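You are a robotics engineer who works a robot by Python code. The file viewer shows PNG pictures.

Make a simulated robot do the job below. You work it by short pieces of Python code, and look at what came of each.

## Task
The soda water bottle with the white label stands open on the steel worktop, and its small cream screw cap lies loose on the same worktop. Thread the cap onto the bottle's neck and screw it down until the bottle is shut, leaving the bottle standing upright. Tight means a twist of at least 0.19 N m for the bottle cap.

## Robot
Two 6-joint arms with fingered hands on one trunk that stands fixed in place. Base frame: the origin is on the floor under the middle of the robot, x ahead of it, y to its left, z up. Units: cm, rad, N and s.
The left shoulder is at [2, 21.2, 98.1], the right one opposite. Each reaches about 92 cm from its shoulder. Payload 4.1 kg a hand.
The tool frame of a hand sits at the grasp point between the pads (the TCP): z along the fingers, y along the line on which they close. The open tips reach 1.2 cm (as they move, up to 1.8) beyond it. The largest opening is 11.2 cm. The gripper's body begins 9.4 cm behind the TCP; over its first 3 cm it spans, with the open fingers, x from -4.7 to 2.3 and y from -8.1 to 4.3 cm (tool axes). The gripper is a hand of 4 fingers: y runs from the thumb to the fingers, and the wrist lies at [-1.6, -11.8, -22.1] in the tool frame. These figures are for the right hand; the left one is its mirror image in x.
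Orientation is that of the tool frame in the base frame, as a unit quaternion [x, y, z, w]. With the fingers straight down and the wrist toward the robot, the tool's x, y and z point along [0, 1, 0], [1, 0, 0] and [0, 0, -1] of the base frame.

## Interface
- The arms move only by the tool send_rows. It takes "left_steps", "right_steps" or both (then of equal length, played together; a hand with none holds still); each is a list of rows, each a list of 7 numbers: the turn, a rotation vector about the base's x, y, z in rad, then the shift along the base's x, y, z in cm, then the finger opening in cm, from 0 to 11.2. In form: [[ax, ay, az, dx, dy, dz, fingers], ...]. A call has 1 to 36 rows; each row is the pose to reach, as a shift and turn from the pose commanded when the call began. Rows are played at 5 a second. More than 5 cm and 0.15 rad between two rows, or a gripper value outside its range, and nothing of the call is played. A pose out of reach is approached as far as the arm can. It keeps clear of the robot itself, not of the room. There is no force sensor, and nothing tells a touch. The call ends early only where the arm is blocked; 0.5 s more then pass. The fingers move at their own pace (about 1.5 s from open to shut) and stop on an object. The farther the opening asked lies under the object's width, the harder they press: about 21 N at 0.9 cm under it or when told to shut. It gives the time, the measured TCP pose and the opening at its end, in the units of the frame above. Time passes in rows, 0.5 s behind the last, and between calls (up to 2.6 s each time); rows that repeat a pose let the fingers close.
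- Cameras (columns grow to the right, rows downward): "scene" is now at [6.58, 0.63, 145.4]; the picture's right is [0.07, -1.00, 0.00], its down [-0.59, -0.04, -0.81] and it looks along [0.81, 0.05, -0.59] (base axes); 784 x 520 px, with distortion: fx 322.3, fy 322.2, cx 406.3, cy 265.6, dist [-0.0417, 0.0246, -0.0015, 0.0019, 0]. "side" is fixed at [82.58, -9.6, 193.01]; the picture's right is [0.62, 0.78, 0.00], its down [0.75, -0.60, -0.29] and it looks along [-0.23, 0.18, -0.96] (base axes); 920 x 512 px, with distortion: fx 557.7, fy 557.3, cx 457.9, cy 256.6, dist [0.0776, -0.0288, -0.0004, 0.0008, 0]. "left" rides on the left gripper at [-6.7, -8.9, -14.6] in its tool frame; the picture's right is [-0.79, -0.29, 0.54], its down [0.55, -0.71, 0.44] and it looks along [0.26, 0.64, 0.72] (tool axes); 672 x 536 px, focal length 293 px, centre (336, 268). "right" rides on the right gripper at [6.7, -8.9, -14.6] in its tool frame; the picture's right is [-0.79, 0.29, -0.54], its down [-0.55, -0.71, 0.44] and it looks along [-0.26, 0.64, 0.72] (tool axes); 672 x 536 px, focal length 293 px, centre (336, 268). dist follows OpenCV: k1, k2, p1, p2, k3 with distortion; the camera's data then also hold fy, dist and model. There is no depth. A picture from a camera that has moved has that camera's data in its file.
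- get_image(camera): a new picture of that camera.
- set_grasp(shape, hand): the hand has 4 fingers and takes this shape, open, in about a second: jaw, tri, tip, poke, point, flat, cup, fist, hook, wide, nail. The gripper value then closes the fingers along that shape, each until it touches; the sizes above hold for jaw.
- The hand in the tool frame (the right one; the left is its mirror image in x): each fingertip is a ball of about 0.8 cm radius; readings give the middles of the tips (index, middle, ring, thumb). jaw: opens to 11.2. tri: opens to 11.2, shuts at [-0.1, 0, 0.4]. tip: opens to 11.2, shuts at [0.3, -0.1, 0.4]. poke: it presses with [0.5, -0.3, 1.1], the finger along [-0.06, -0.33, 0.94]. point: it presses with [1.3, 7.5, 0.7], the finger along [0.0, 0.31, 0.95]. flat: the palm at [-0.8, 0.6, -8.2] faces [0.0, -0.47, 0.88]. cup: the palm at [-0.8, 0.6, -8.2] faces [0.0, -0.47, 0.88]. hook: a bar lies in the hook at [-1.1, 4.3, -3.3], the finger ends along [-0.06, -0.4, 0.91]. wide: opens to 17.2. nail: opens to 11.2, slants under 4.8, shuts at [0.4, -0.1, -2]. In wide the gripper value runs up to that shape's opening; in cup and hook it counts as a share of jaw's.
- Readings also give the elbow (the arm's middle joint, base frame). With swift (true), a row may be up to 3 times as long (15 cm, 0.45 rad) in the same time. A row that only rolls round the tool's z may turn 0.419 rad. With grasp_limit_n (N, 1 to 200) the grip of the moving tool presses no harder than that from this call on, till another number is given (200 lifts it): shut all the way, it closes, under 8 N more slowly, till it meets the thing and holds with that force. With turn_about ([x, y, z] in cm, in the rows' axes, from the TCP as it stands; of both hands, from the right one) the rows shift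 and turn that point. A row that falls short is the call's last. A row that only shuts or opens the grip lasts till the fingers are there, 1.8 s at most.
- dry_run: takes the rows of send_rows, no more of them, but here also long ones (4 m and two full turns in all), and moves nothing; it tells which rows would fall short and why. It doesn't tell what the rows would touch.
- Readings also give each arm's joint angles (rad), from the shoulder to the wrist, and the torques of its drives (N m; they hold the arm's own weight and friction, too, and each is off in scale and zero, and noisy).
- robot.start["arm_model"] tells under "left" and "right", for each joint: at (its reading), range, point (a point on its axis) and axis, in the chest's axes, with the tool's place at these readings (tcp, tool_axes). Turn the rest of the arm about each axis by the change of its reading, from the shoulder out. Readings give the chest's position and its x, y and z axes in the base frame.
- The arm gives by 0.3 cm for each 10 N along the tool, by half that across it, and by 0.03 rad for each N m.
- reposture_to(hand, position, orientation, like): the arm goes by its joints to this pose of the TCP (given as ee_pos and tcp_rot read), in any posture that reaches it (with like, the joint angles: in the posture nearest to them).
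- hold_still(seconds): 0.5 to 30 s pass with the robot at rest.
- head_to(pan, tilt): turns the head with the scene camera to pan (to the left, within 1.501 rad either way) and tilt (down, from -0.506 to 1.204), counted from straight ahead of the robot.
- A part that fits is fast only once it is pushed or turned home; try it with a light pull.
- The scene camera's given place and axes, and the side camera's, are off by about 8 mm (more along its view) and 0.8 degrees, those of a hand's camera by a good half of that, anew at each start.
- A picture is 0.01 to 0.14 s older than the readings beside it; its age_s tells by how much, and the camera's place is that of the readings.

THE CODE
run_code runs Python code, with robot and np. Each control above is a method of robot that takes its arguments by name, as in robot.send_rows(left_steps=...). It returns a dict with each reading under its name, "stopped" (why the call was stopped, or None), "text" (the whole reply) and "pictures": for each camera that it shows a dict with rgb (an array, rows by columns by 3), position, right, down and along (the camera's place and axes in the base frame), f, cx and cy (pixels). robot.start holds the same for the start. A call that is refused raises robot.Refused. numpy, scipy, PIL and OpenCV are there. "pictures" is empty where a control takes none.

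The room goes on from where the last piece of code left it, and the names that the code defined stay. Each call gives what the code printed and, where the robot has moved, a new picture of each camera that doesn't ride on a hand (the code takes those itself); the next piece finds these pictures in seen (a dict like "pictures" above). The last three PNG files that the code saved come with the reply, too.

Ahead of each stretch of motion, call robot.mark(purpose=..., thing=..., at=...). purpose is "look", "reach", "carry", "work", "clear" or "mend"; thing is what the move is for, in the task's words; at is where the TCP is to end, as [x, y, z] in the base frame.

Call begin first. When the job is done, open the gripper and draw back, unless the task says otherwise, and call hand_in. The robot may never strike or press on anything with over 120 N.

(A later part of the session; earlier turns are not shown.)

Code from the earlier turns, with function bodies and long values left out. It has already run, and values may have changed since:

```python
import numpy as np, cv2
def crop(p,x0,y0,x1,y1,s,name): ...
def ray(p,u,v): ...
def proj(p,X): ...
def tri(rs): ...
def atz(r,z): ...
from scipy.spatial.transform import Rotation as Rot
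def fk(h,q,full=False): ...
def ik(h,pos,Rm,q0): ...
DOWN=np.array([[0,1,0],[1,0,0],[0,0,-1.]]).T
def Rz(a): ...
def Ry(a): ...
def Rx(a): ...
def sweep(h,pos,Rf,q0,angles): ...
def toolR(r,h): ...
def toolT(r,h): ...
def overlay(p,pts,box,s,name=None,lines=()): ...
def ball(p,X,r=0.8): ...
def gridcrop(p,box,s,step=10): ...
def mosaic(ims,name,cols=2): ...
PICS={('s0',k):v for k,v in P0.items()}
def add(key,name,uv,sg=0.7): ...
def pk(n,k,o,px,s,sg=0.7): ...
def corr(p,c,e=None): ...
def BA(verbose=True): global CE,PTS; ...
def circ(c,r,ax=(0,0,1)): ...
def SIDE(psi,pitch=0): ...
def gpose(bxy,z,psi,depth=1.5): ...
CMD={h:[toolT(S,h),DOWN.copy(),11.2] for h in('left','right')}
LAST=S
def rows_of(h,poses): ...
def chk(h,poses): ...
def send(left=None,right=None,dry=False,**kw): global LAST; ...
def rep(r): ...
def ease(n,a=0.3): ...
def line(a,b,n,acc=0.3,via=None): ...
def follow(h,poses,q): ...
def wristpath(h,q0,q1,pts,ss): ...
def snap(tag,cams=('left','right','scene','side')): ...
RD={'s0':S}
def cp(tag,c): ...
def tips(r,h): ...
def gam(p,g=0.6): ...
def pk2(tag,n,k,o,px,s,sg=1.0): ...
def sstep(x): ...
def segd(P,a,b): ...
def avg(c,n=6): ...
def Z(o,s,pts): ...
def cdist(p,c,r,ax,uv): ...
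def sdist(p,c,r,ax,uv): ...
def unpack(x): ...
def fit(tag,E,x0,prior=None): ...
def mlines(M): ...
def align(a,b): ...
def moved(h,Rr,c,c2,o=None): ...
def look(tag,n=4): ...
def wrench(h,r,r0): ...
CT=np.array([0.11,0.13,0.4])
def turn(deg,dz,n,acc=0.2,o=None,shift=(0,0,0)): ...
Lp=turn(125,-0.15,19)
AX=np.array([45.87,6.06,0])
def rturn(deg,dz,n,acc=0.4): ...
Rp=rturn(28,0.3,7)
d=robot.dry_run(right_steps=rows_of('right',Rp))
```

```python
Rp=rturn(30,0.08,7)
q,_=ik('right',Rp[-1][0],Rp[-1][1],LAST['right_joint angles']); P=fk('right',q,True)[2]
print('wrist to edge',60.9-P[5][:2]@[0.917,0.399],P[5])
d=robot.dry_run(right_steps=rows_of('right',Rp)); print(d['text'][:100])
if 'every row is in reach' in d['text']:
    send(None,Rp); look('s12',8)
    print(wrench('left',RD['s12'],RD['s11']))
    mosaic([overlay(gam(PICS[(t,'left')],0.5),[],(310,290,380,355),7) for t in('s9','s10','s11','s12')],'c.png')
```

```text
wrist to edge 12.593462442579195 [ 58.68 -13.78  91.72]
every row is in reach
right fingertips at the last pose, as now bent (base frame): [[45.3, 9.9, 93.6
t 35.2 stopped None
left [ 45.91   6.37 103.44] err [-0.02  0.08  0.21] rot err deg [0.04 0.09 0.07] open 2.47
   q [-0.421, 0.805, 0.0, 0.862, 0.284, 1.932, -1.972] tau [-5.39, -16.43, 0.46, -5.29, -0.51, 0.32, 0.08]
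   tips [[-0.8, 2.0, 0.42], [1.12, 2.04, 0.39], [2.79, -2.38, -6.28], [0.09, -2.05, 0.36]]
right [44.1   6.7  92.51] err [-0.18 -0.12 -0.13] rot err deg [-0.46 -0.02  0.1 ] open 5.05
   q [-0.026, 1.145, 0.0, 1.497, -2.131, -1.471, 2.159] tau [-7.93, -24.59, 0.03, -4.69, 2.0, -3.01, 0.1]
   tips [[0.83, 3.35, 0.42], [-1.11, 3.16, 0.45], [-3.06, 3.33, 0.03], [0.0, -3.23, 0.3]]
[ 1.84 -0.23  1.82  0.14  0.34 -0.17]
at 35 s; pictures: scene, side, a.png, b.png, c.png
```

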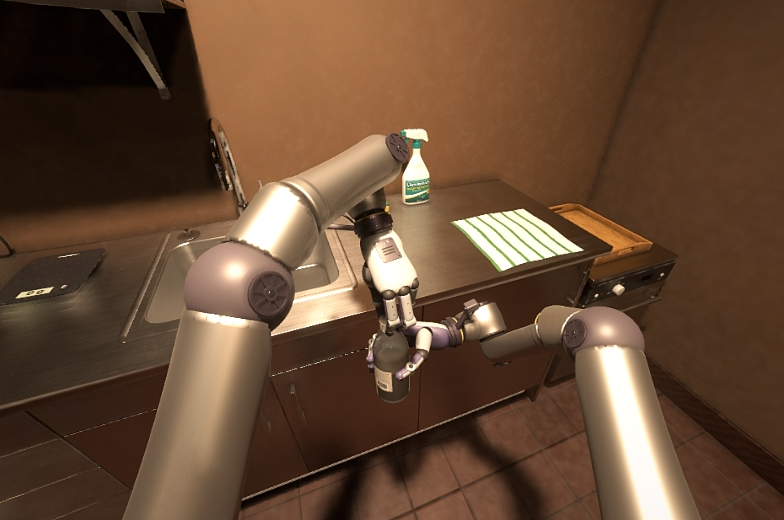

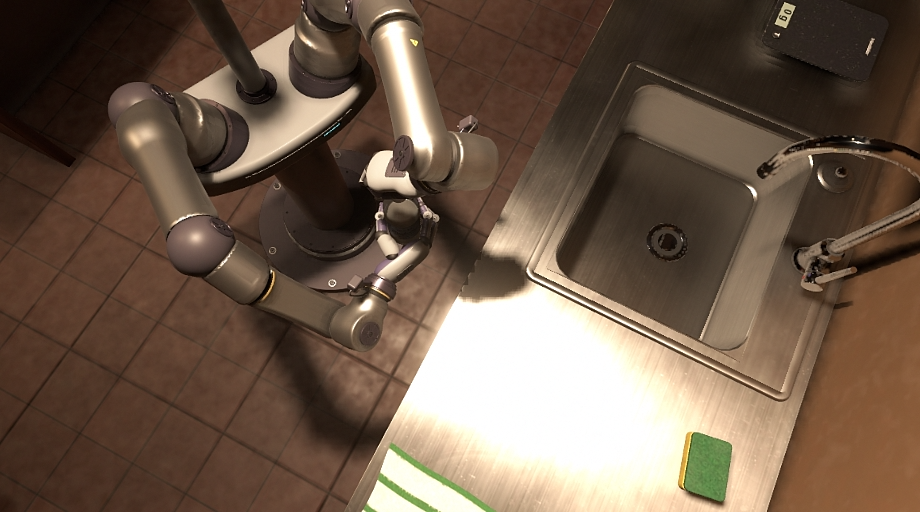

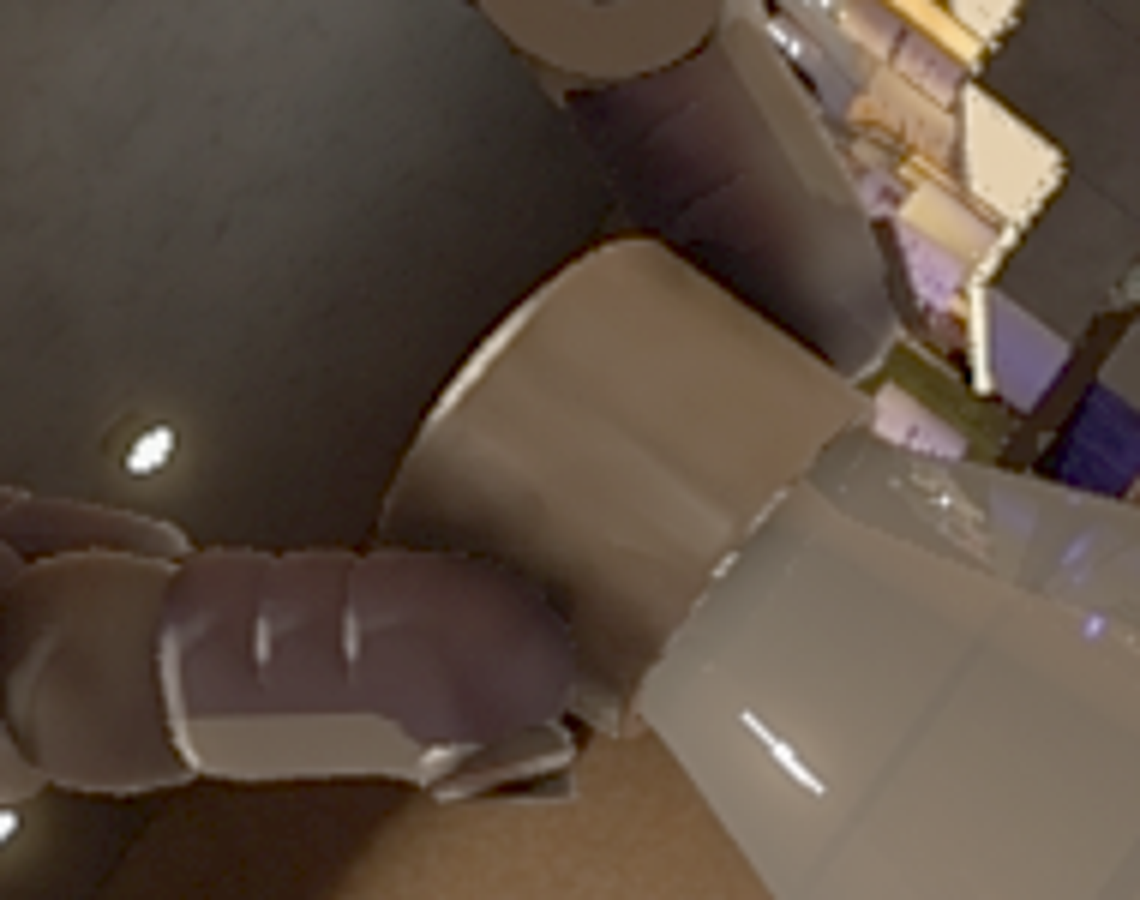

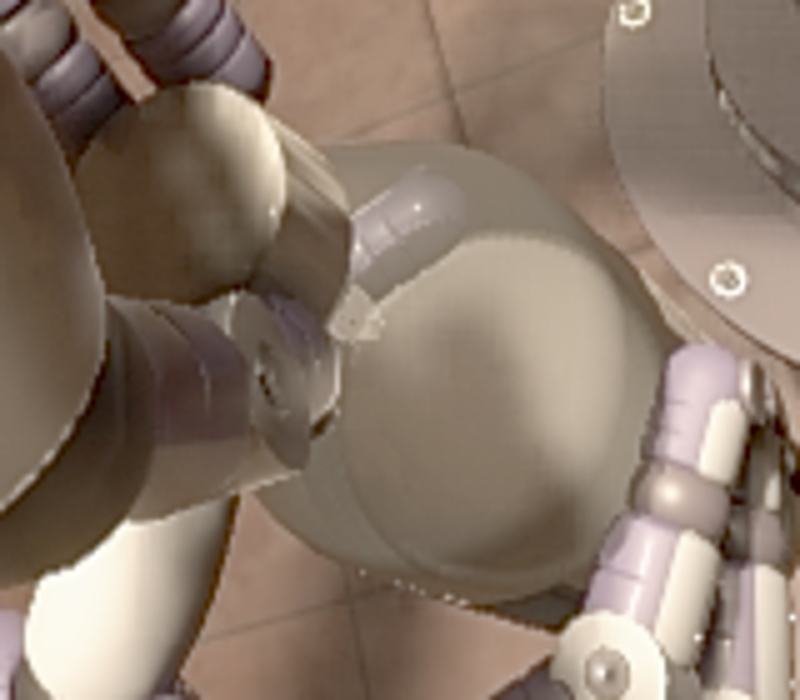

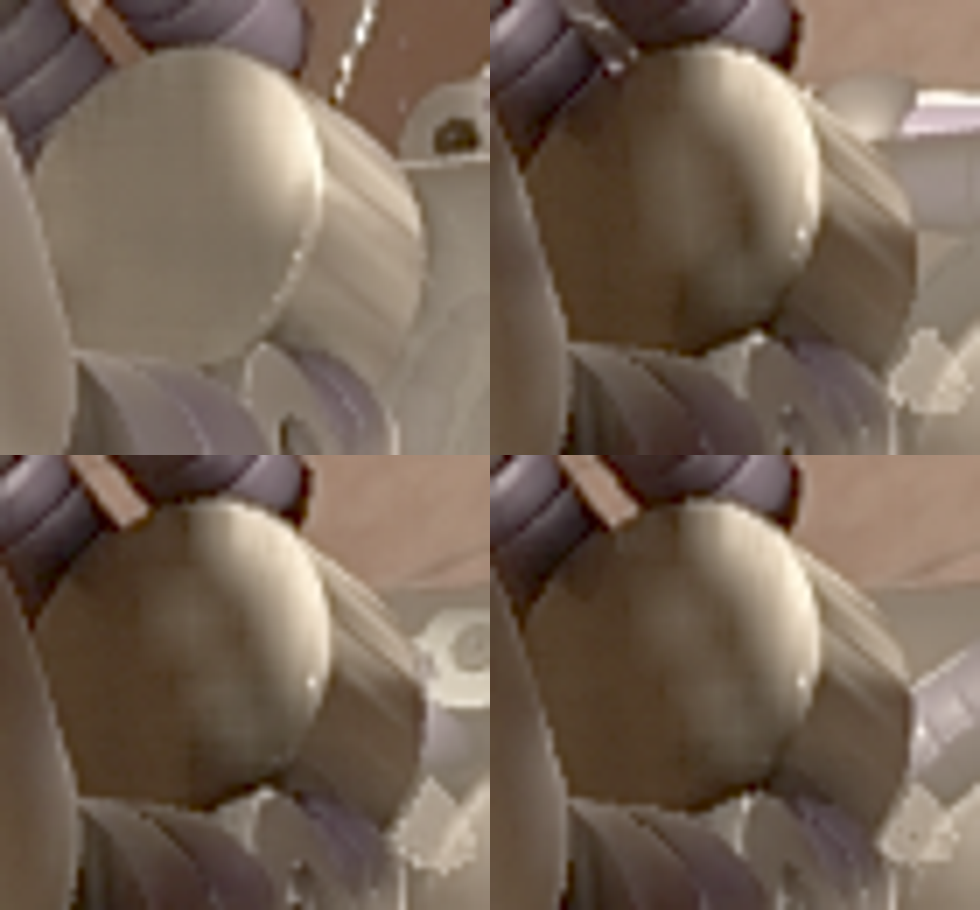

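```python
n=17
pL,RL,_=CMD['left']
yaw_now=np.degrees(np.arctan2(RL[1,1],RL[0,1])); print(yaw_now)
YAW1=80
Rend=Rz(YAW1)@DOWN; pend=np.array([AX[0],AX[1],103.4])-Rend@np.array([CT[0],CT[1],0])
Lp=[[pL,RL,5.6]]
for s in ease(n,0.3):
    Lp.append([pL,RL@Rz(-(YAW1-yaw_now)*s),5.6])
# the last slow rows also settle the hand upright and centred
for k,w in zip((-3,-2,-1),(0.35,0.75,1.0)):
    dR=Rot.from_matrix(Rend@Lp[-1][1].T).as_rotvec() if k==-3 else dR
    Lp[k]=[pL+(pend-pL)*w,Rot.from_rotvec(dR*w).as_matrix()@Lp[k][1],5.6-1.4*w]
Lp.append([pend,Rend,1.2])
Rp=[list(CMD['right'])]+rturn(-58,0,n-3,0.4); Rp+=[Rp[-1]]*(len(Lp)-len(Rp))
print(chk('left',Lp),chk('right',Rp))
d=robot.dry_run(left_steps=rows_of('left',Lp),right_steps=rows_of('right',Rp)); print(d['text'][:100])
if 'every row is in reach' in d['text']:
    send(Lp,Rp); look('s13',6)
    print(wrench('right',RD['s13'],RD['s7']))
```

```text
-145.00050877425784
(np.float64(0.16580550269100086), 0.32999997451875596) (np.float64(0.212102596583302), 0.12051082930437049)
left hand would fall short: row 14, 15, 16, 17, 18, 19 (row 14: joint 5 at its end (1 is at the shou
at 35 s; pictures: scene, side
```

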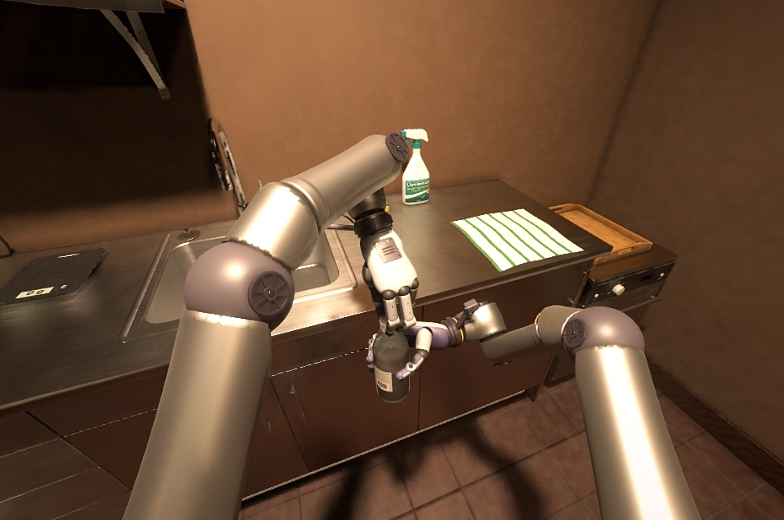

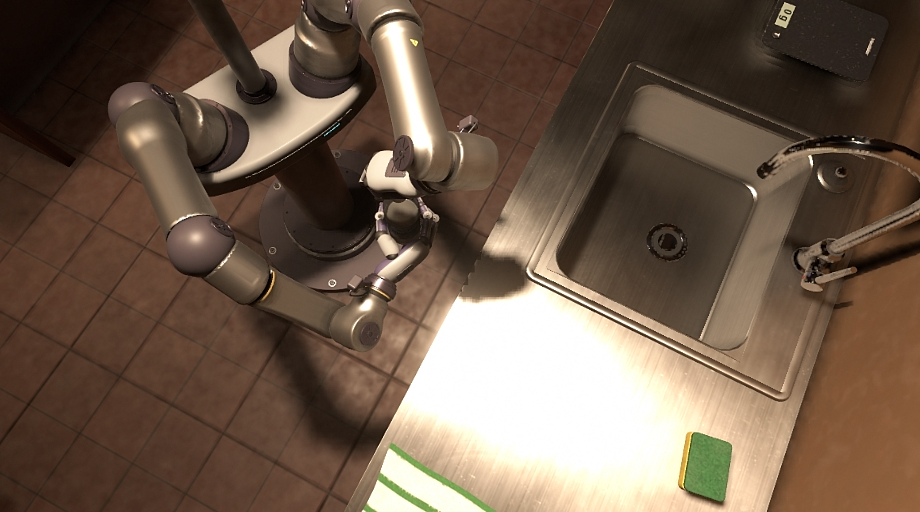

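```python
print(d['text']); print(np.array(rows_of('left',Lp))[11:16])
def rows_of(h,poses):
    p0,R0,_=CMD[h]; out=[]; prev=np.zeros(3)
    for p,R,o in poses:
        v=Rot.from_matrix(R@R0.T).as_rotvec(); a=np.linalg.norm(v)
        if a>1e-6:
            v2=v/a*(a-2*np.pi)
            if np.linalg.norm(v2-prev)<np.linalg.norm(v-prev): v=v2
        prev=v; out.append(list(map(float,np.r_[v,p-p0,o])))
    return out
print(np.array(rows_of('left',Lp))[11:16])
d=robot.dry_run(left_steps=rows_of('left',Lp),right_steps=rows_of('right',Rp)); print(d['text'])
follow('left',Lp,LAST['left_joint angles']);
```

```text
left hand would fall short: row 14, 15, 16, 17, 18, 19 (row 14: joint 5 at its end (1 is at the shoulder); short by 0.2 cm and 2.688 rad; another posture of the arm reaches the last pose)
left fingertips at the last pose, as now bent (base frame): [[47.1, 7.8, 103.0], [45.2, 8.1, 103.0], [42.8, 4.1, 109.7], [45.6, 4.0, 103.1]]
right fingertips at the last pose, as now bent (base frame): [[48.8, 8.5, 93.6], [48.7, 8.4, 91.6], [49.0, 7.9, 89.6], [42.3, 7.8, 92.7]]
[[ 0.04  0.03  2.79  0.    0.    0.    5.6 ]
 [ 0.05  0.04  3.12  0.    0.    0.    5.6 ]
 [-0.04 -0.03 -2.85  0.    0.    0.    5.6 ]
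 [-0.04 -0.03 -2.59  0.    0.    0.    5.6 ]
 [-0.03 -0.03 -2.43  0.01 -0.13  0.06  5.11]]
[[ 0.04  0.03  2.79  0.    0.    0.    5.6 ]
 [ 0.05  0.04  3.12  0.    0.    0.    5.6 ]
 [ 0.05  0.04  3.44  0.    0.    0.    5.6 ]
 [ 0.06  0.04  3.69  0.    0.    0.    5.6 ]
 [ 0.05  0.04  3.85  0.01 -0.13  0.06  5.11]]
every row is in reach
left fingertips at the last pose, as now bent (base frame): [[47.1, 7.8, 103.0], [45.2, 8.1, 103.0], [42.8, 4.1, 109.7], [45.6, 4.0, 103.1]]
right fingertips at the last pose, as now bent (base frame): [[48.8, 8.5, 93.6], [48.7, 8.4, 91.6], [49.0, 7.9, 89.6], [42.3, 7.8, 92.7]]
   [ 45.93   6.29 103.23] [-0.42  0.8   0.    0.86  0.29  1.93 -1.98] 0.0
   [ 45.93   6.29 103.23] [-0.42  0.8   0.    0.87  0.29  1.92 -1.97] 0.0
   [ 45.93   6.29 103.23] [-0.41  0.78  0.    0.91  0.3   1.87 -1.92] 0.0
   [ 45.93   6.29 103.23] [-0.39  0.72  0.    1.    0.32  1.75 -1.81] 0.0
   [ 45.93   6.29 103.23] [-0.38  0.63  0.    1.15  0.34  1.55 -1.64] 0.0
   [ 45.93   6.29 103.23] [-0.37  0.51  0.    1.33  0.33  1.3  -1.42] 0.0
   [ 45.93   6.29 103.23] [-0.4   0.4   0.    1.53  0.28  1.02 -1.13] 0.0
   [ 45.93   6.29 103.23] [-0.45  0.31  0.    1.71  0.12  0.76 -0.73] 0.0
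   [ 45.93   6.29 103.23] [-0.53  0.25  0.    1.91 -0.24  0.55 -0.09] 0.0
   [ 45.93   6.29 103.23] [-0.59  0.22  0.    2.08 -0.77  0.51  0.71] 0.0
   [ 45.93   6.29 103.23] [-0.65  0.24  0.    2.12 -1.04  0.67  1.28] 0.0
   [ 45.93   6.29 103.23] [-0.72  0.3   0.    2.08 -1.06  0.9   1.63] 0.0
   [ 45.93   6.29 103.23] [-0.78  0.39  0.    1.97 -0.99  1.14  1.88] 0.0
   [ 45.93   6.29 103.23] [-0.8   0.49  0.    1.83 -0.89  1.35  2.08] 0.0
   [ 45.93   6.29 103.23] [-0.8   0.57  0.    1.69 -0.79  1.51  2.23] 0.0
   [ 45.94   6.16 103.29] [-0.79  0.63  0.    1.6  -0.74  1.61  2.33] 0.0
   [ 45.95   6.01 103.36] [-0.79  0.65  0.    1.56 -0.72  1.66  2.38] 0.0
   [ 45.96   5.91 103.4 ] [-0.8   0.66  0.    1.55 -0.72  1.66  2.39] 0.0
   [ 45.96   5.91 103.4 ] [-0.8   0.66  0.    1.55 -0.72  1.66  2.39] 0.0
at 35 s; pictures: scene, side
```

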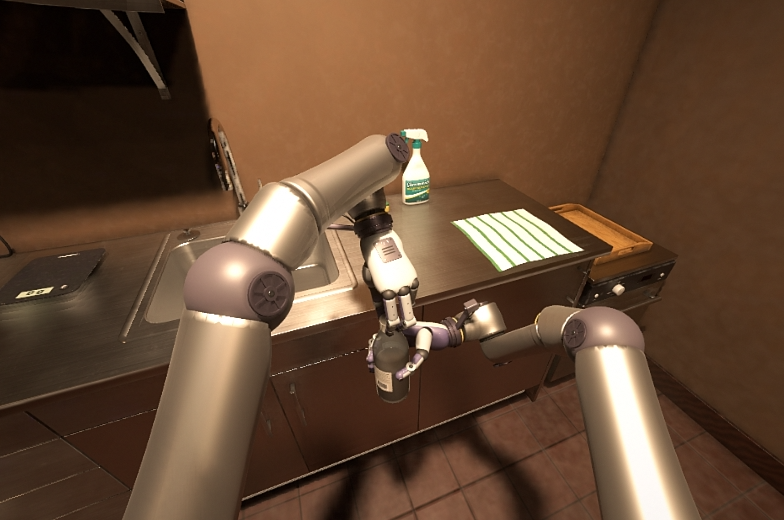

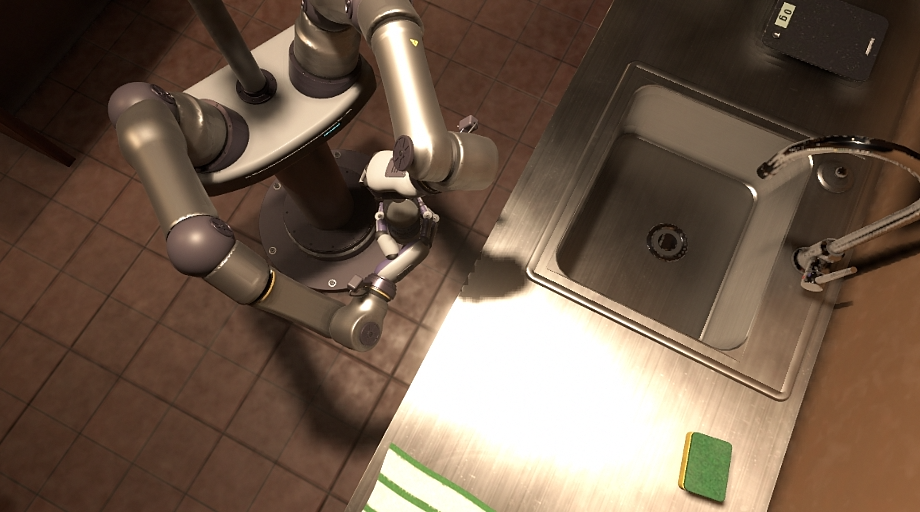

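```python
n=21
Lp=[[pL,RL,5.6]]
for s in ease(n,0.3): Lp.append([pL,RL@Rz(-(YAW1-yaw_now)*s),5.6])
dR=Rot.from_matrix(Rend@Lp[-1][1].T).as_rotvec()
for k,w in zip((-3,-2,-1),(0.35,0.75,1.0)):
    Lp[k]=[pL+(pend-pL)*w,Rot.from_rotvec(dR*w).as_matrix()@Lp[k][1],5.6-1.4*w]
Lp.append([pend,Rend,1.2])
Rp=[list(CMD['right'])]+rturn(-58,0,n-4,0.4); Rp+=[Rp[-1]]*(len(Lp)-len(Rp))
print(chk('left',Lp),chk('right',Rp))
d=robot.dry_run(left_steps=rows_of('left',Lp),right_steps=rows_of('right',Rp)); print(d['text'][:100])
if 'every row is in reach' in d['text']:
    send(Lp,Rp); look('s13',6)
    print(wrench('right',RD['s13'],RD['s7']))
```

```text
(np.float64(0.16580550269100086), 0.2671428365151835) (np.float64(0.17470675030508787), 0.09924421236830512)
every row is in reach
left fingertips at the last pose, as now bent (base frame): [[47.1, 7.8, 103.0
t 41.9 stopped None
left [ 45.89   5.96 103.22] err [-0.07  0.05 -0.18] rot err deg [0.   0.   0.02] open 2.92
   q [-0.798, 0.656, 0.0, 1.557, -0.719, 1.66, 2.393] tau [-3.57, -13.31, 0.37, -6.02, -1.6, 0.85, 0.19]
   tips [[-0.81, 2.11, 0.35], [1.1, 2.15, 0.32], [2.69, -2.42, -5.76], [-0.07, -1.91, 0.13]]
right [45.56  7.81 92.69] err [-0.11  0.    0.05] rot err deg [-0.07 -0.16  0.05] open 5.01
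   q [-0.239, 0.874, 0.0, 2.442, -0.71, -1.381, 1.234] tau [-6.3, -19.84, 0.12, -3.65, -1.12, -2.92, 0.22]
   tips [[0.83, 3.35, 0.42], [-1.11, 3.16, 0.45], [-3.06, 3.33, 0.03], [0.0, -3.23, 0.3]]
[ 0.15  0.02 -0.11 -0.16  0.05  0.19]
at 42 s; pictures: scene, side, a.png, b.png
```

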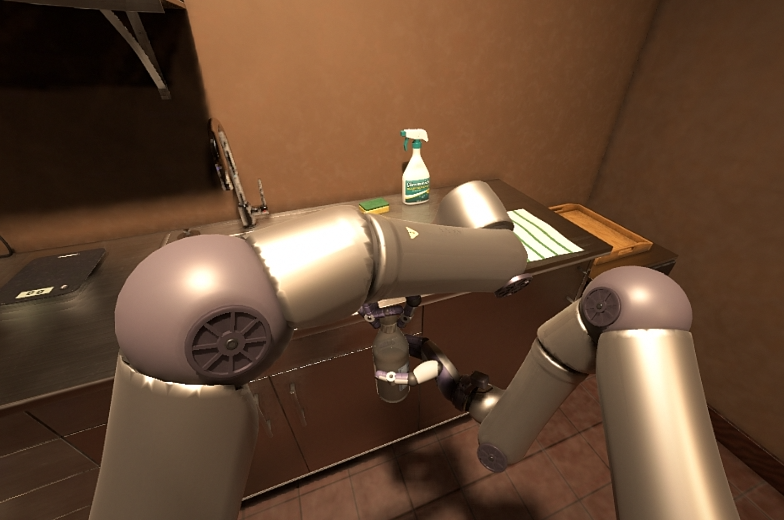

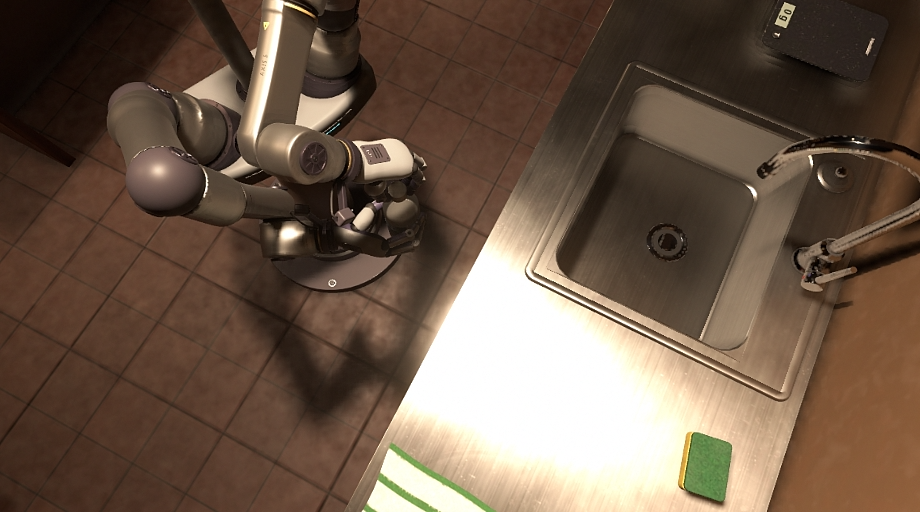

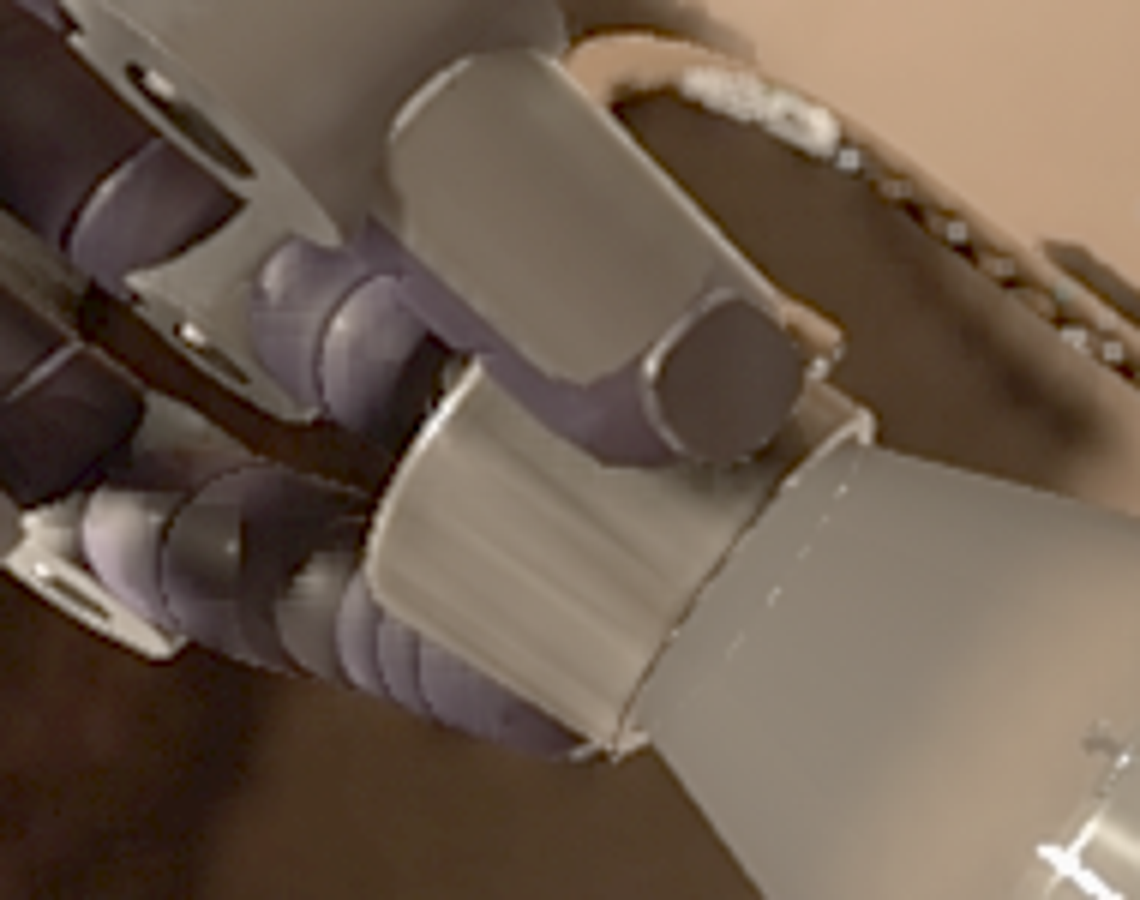

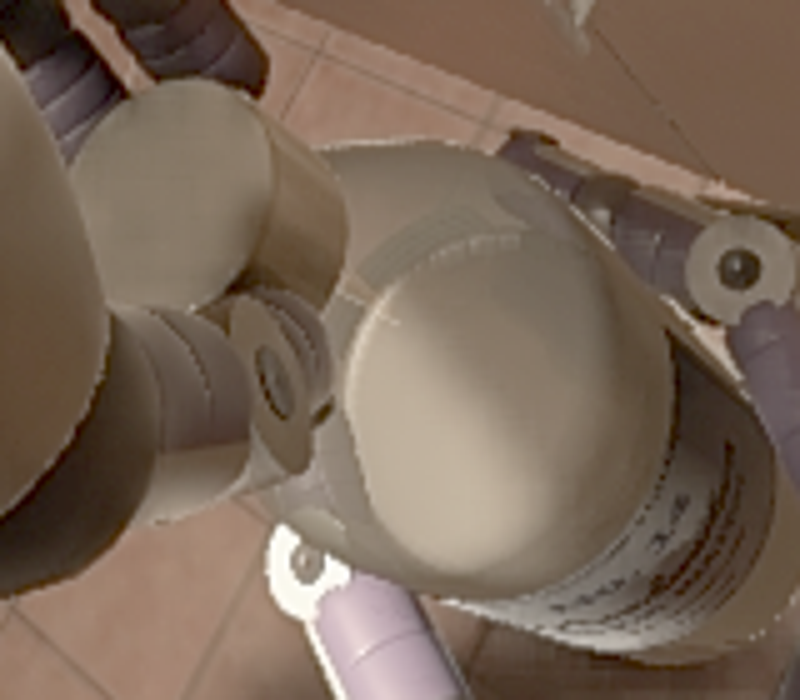

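```python
Lp=turn(95,-0.05,15); print(chk('left',Lp))
send(Lp); look('s14',6)
print(wrench('right',RD['s14'],RD['s13']))
```

```text
(np.float64(0.023877469960244903), 0.13817189911621805)
t 45.4 stopped None
left [ 45.65   6.05 103.44] err [-0.07  0.06  0.09] rot err deg [ 0.07 -0.09  0.14] open 2.77
   q [-0.625, 0.218, 0.0, 2.131, -0.991, 0.562, 1.054] tau [-2.88, -8.36, 0.38, -7.35, -1.31, -0.57, 0.08]
   tips [[-0.81, 2.11, 0.35], [1.1, 2.15, 0.32], [2.82, -2.48, -6.3], [-0.07, -1.91, 0.13]]
right [45.58  7.73 92.72] err [-0.09 -0.08  0.08] rot err deg [ 0.04 -0.04  0.04] open 4.98
   q [-0.241, 0.873, 0.0, 2.442, -0.707, -1.379, 1.239] tau [-5.7, -18.99, 0.06, -3.06, -1.19, -2.53, 0.08]
   tips [[0.83, 3.35, 0.42], [-1.11, 3.16, 0.45], [-3.06, 3.33, 0.03], [0.0, -3.23, 0.3]]
[ 0.51  1.87  2.35 -0.19  0.17 -0.36]
at 45 s; pictures: scene, side, a.png, b.png
```

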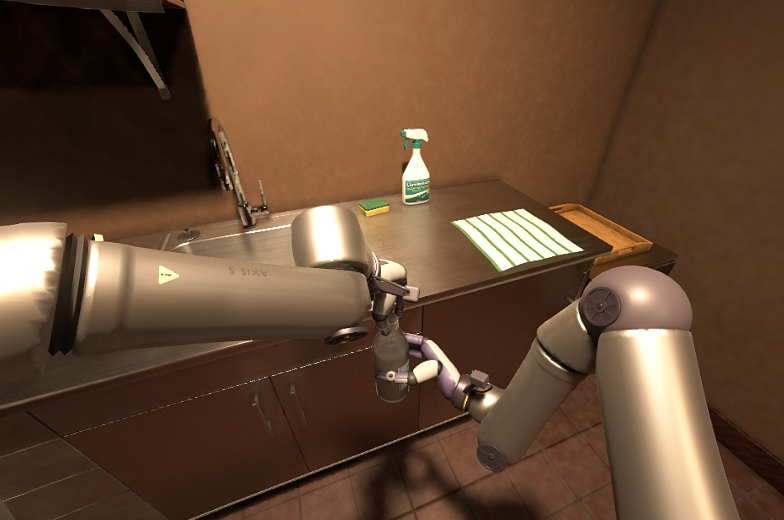

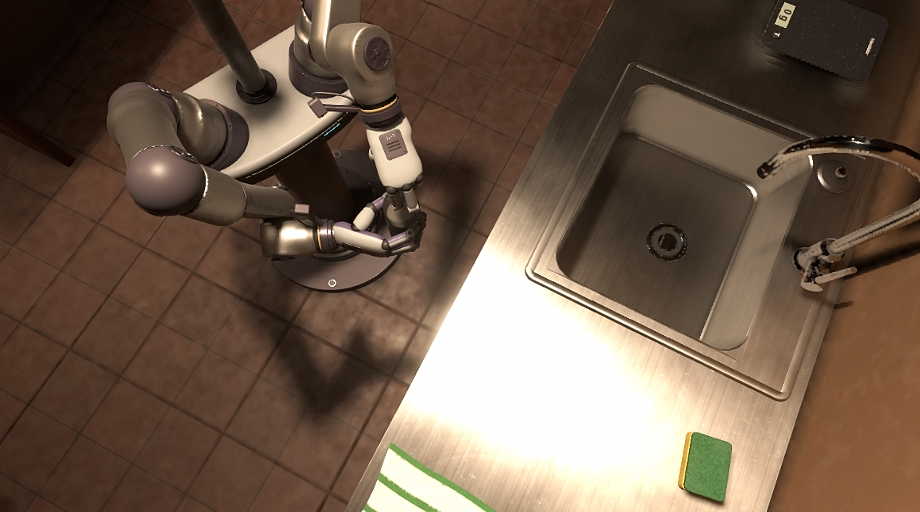

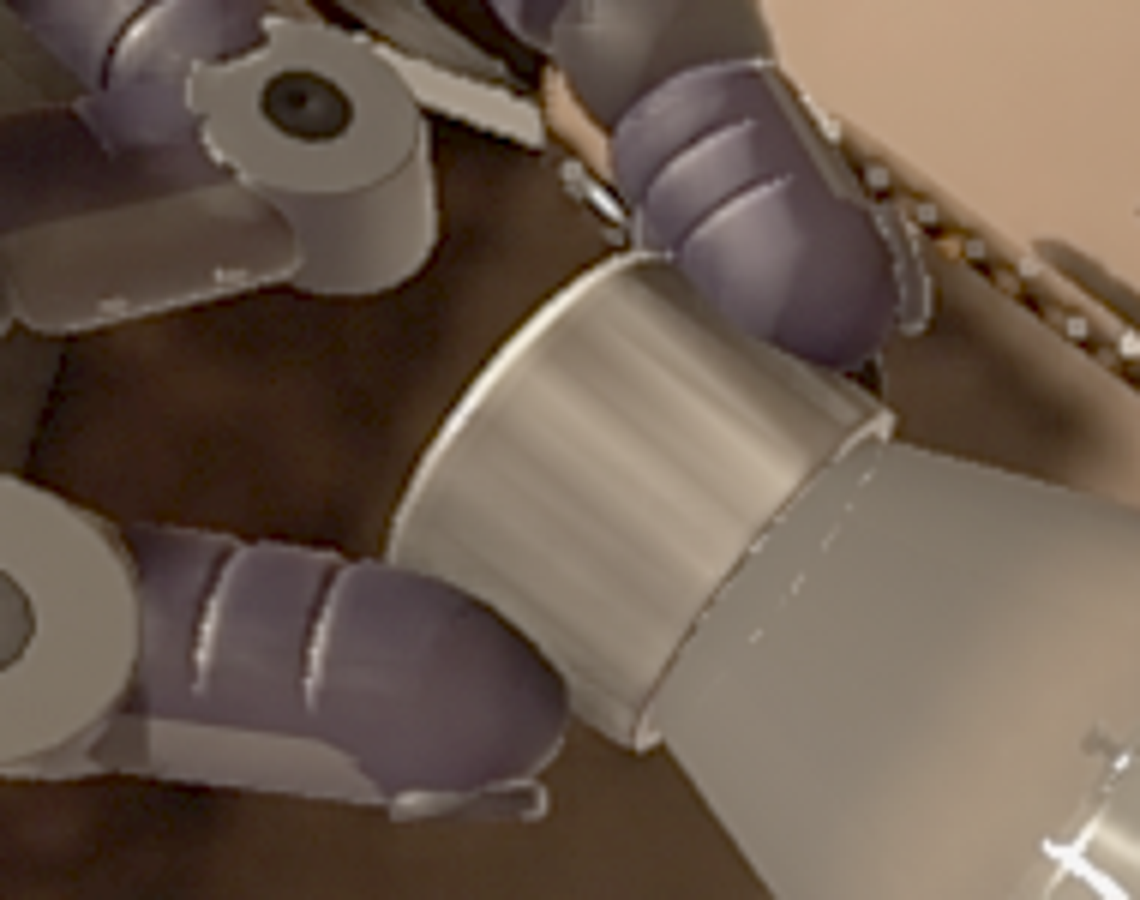

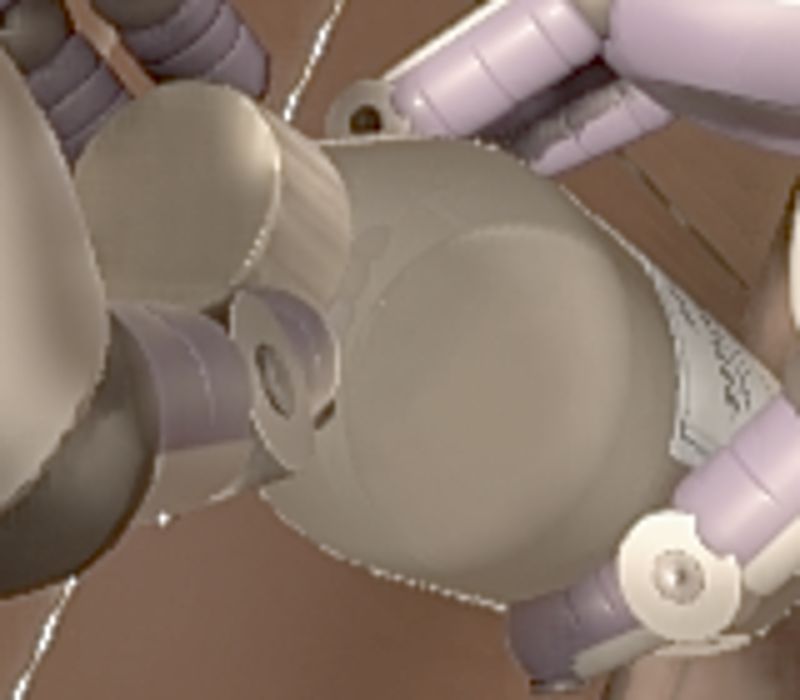

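```python
Lp=turn(70,-0.25,12,0.25); print(chk('left',Lp))
send(Lp); look('s15',6)
print(wrench('right',RD['s15'],RD['s13']))
```

```text
(np.float64(0.03612729637145739), 0.13574783071067034)
t 48.3 stopped None
left [ 45.7    6.16 103.08] err [-0.05 -0.02 -0.02] rot err deg [-0.12  0.11  0.5 ] open 2.7
   q [-0.4, 0.422, 0.0, 1.501, 0.284, 1.065, -1.206] tau [-4.36, -11.25, 0.47, -5.79, -0.46, 0.03, -0.17]
   tips [[-0.84, 2.17, 0.38], [1.13, 2.05, 0.28], [2.82, -2.48, -6.3], [-0.42, -1.89, 0.22]]
right [45.66  7.9  92.67] err [-0.01  0.09  0.03] rot err deg [-0.02  0.   -0.47] open 5.03
   q [-0.246, 0.878, 0.0, 2.445, -0.695, -1.391, 1.234] tau [-6.3, -20.23, 0.09, -3.89, -1.5, -3.16, 0.28]
   tips [[0.86, 3.15, 0.33], [-1.1, 3.22, 0.3], [-3.06, 3.33, 0.03], [-0.11, -3.15, 0.32]]
[-0.64  1.16 -0.42 -0.23  0.1  -0.59]
at 48 s; pictures: scene, side, a.png, b.png
```

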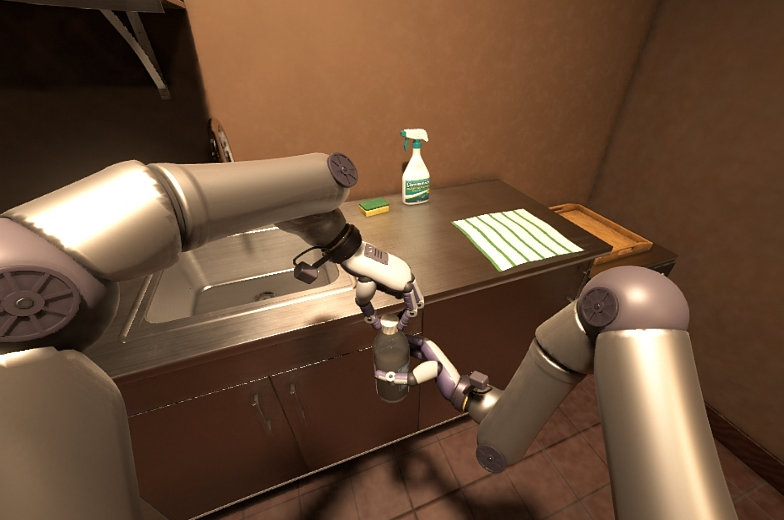

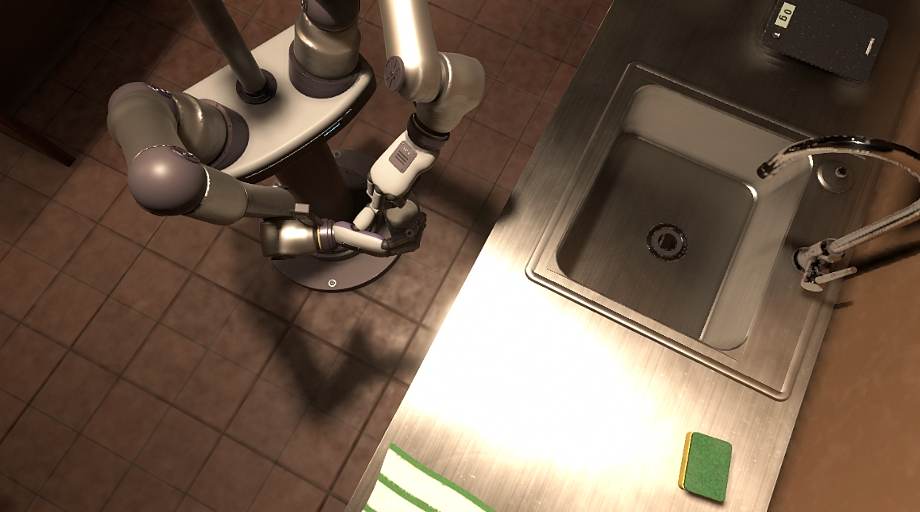

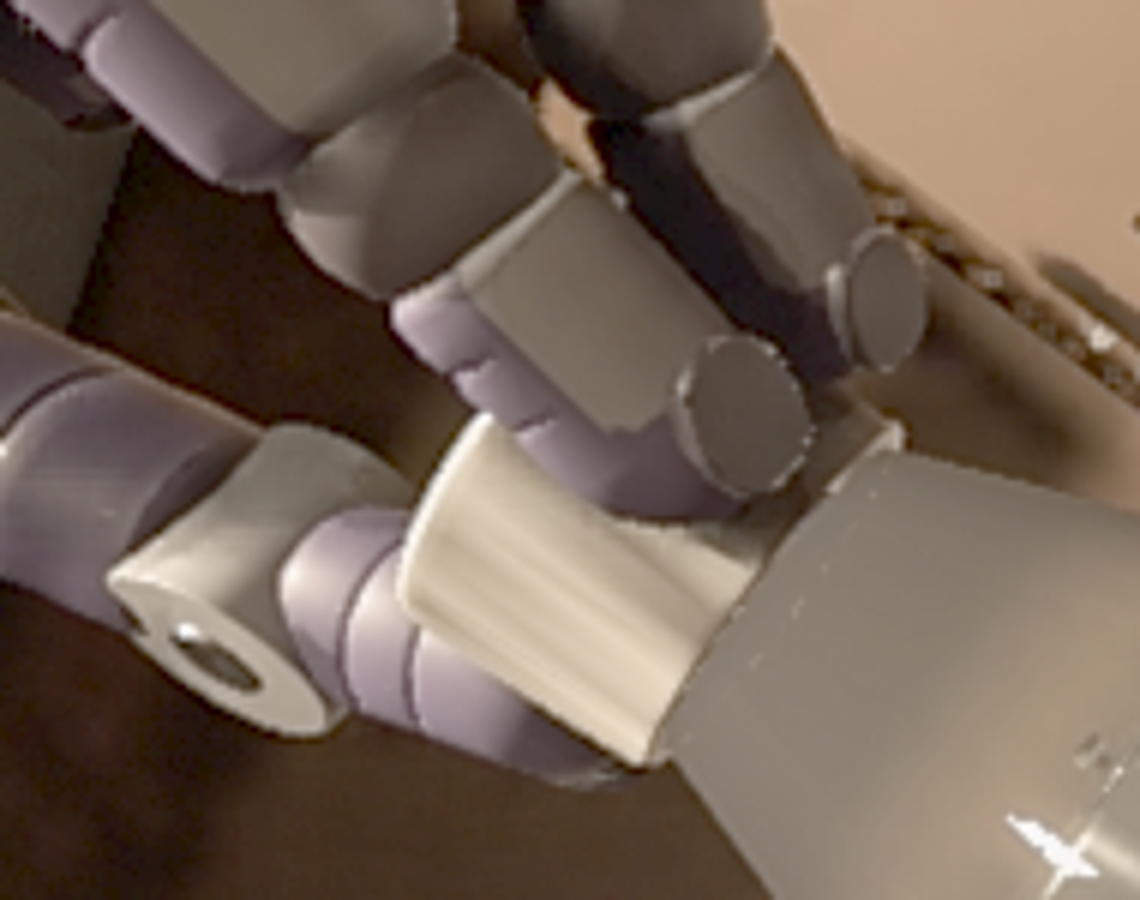

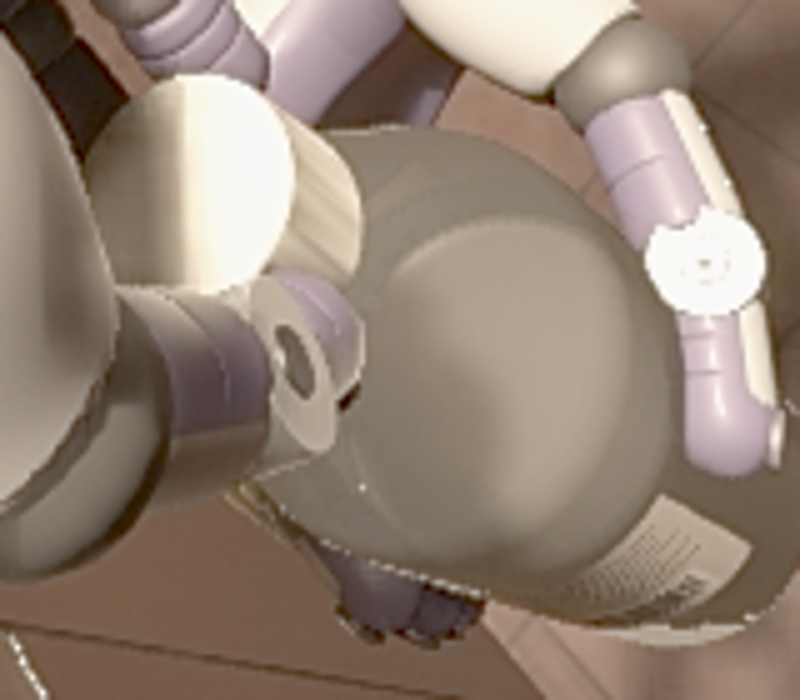

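```python
Lp=turn(14,0,4,0.4)
send(Lp); look('s16',6)
print(wrench('right',RD['s16'],RD['s13']))
mosaic([overlay(gam(PICS[(t,'left')],0.8),[],(310,290,380,355),7) for t in('s15','s16')]+[overlay(gam(PICS[(t,'right')],0.6),[],(310,250,450,400),3) for t in('s15','s16')],'c.png')
```

```text
t 49.6 stopped None
left [ 45.96   6.35 103.18] err [0.18 0.14 0.08] rot err deg [-0.24 -0.1   1.09] open 2.76
   q [-0.38, 0.497, 0.0, 1.367, 0.321, 1.258, -1.41] tau [-4.9, -13.3, 0.42, -5.21, -0.42, 0.56, -0.26]
   tips [[-0.84, 2.17, 0.38], [1.13, 2.05, 0.28], [2.82, -2.48, -6.3], [-0.42, -1.89, 0.22]]
right [45.68  7.91 92.7 ] err [0.01 0.1  0.06] rot err deg [-0.06 -0.29 -0.75] open 5.02
   q [-0.25, 0.878, 0.0, 2.447, -0.684, -1.396, 1.229] tau [-6.22, -19.84, 0.17, -3.49, -1.18, -2.87, 0.27]
   tips [[0.86, 3.15, 0.33], [-1.1, 3.22, 0.3], [-3.06, 3.33, 0.03], [-0.11, -3.04, 0.28]]
[ 0.18  0.59 -0.11  0.01 -0.06 -0.13]
at 50 s; pictures: scene, side, a.png, b.png, c.png
```

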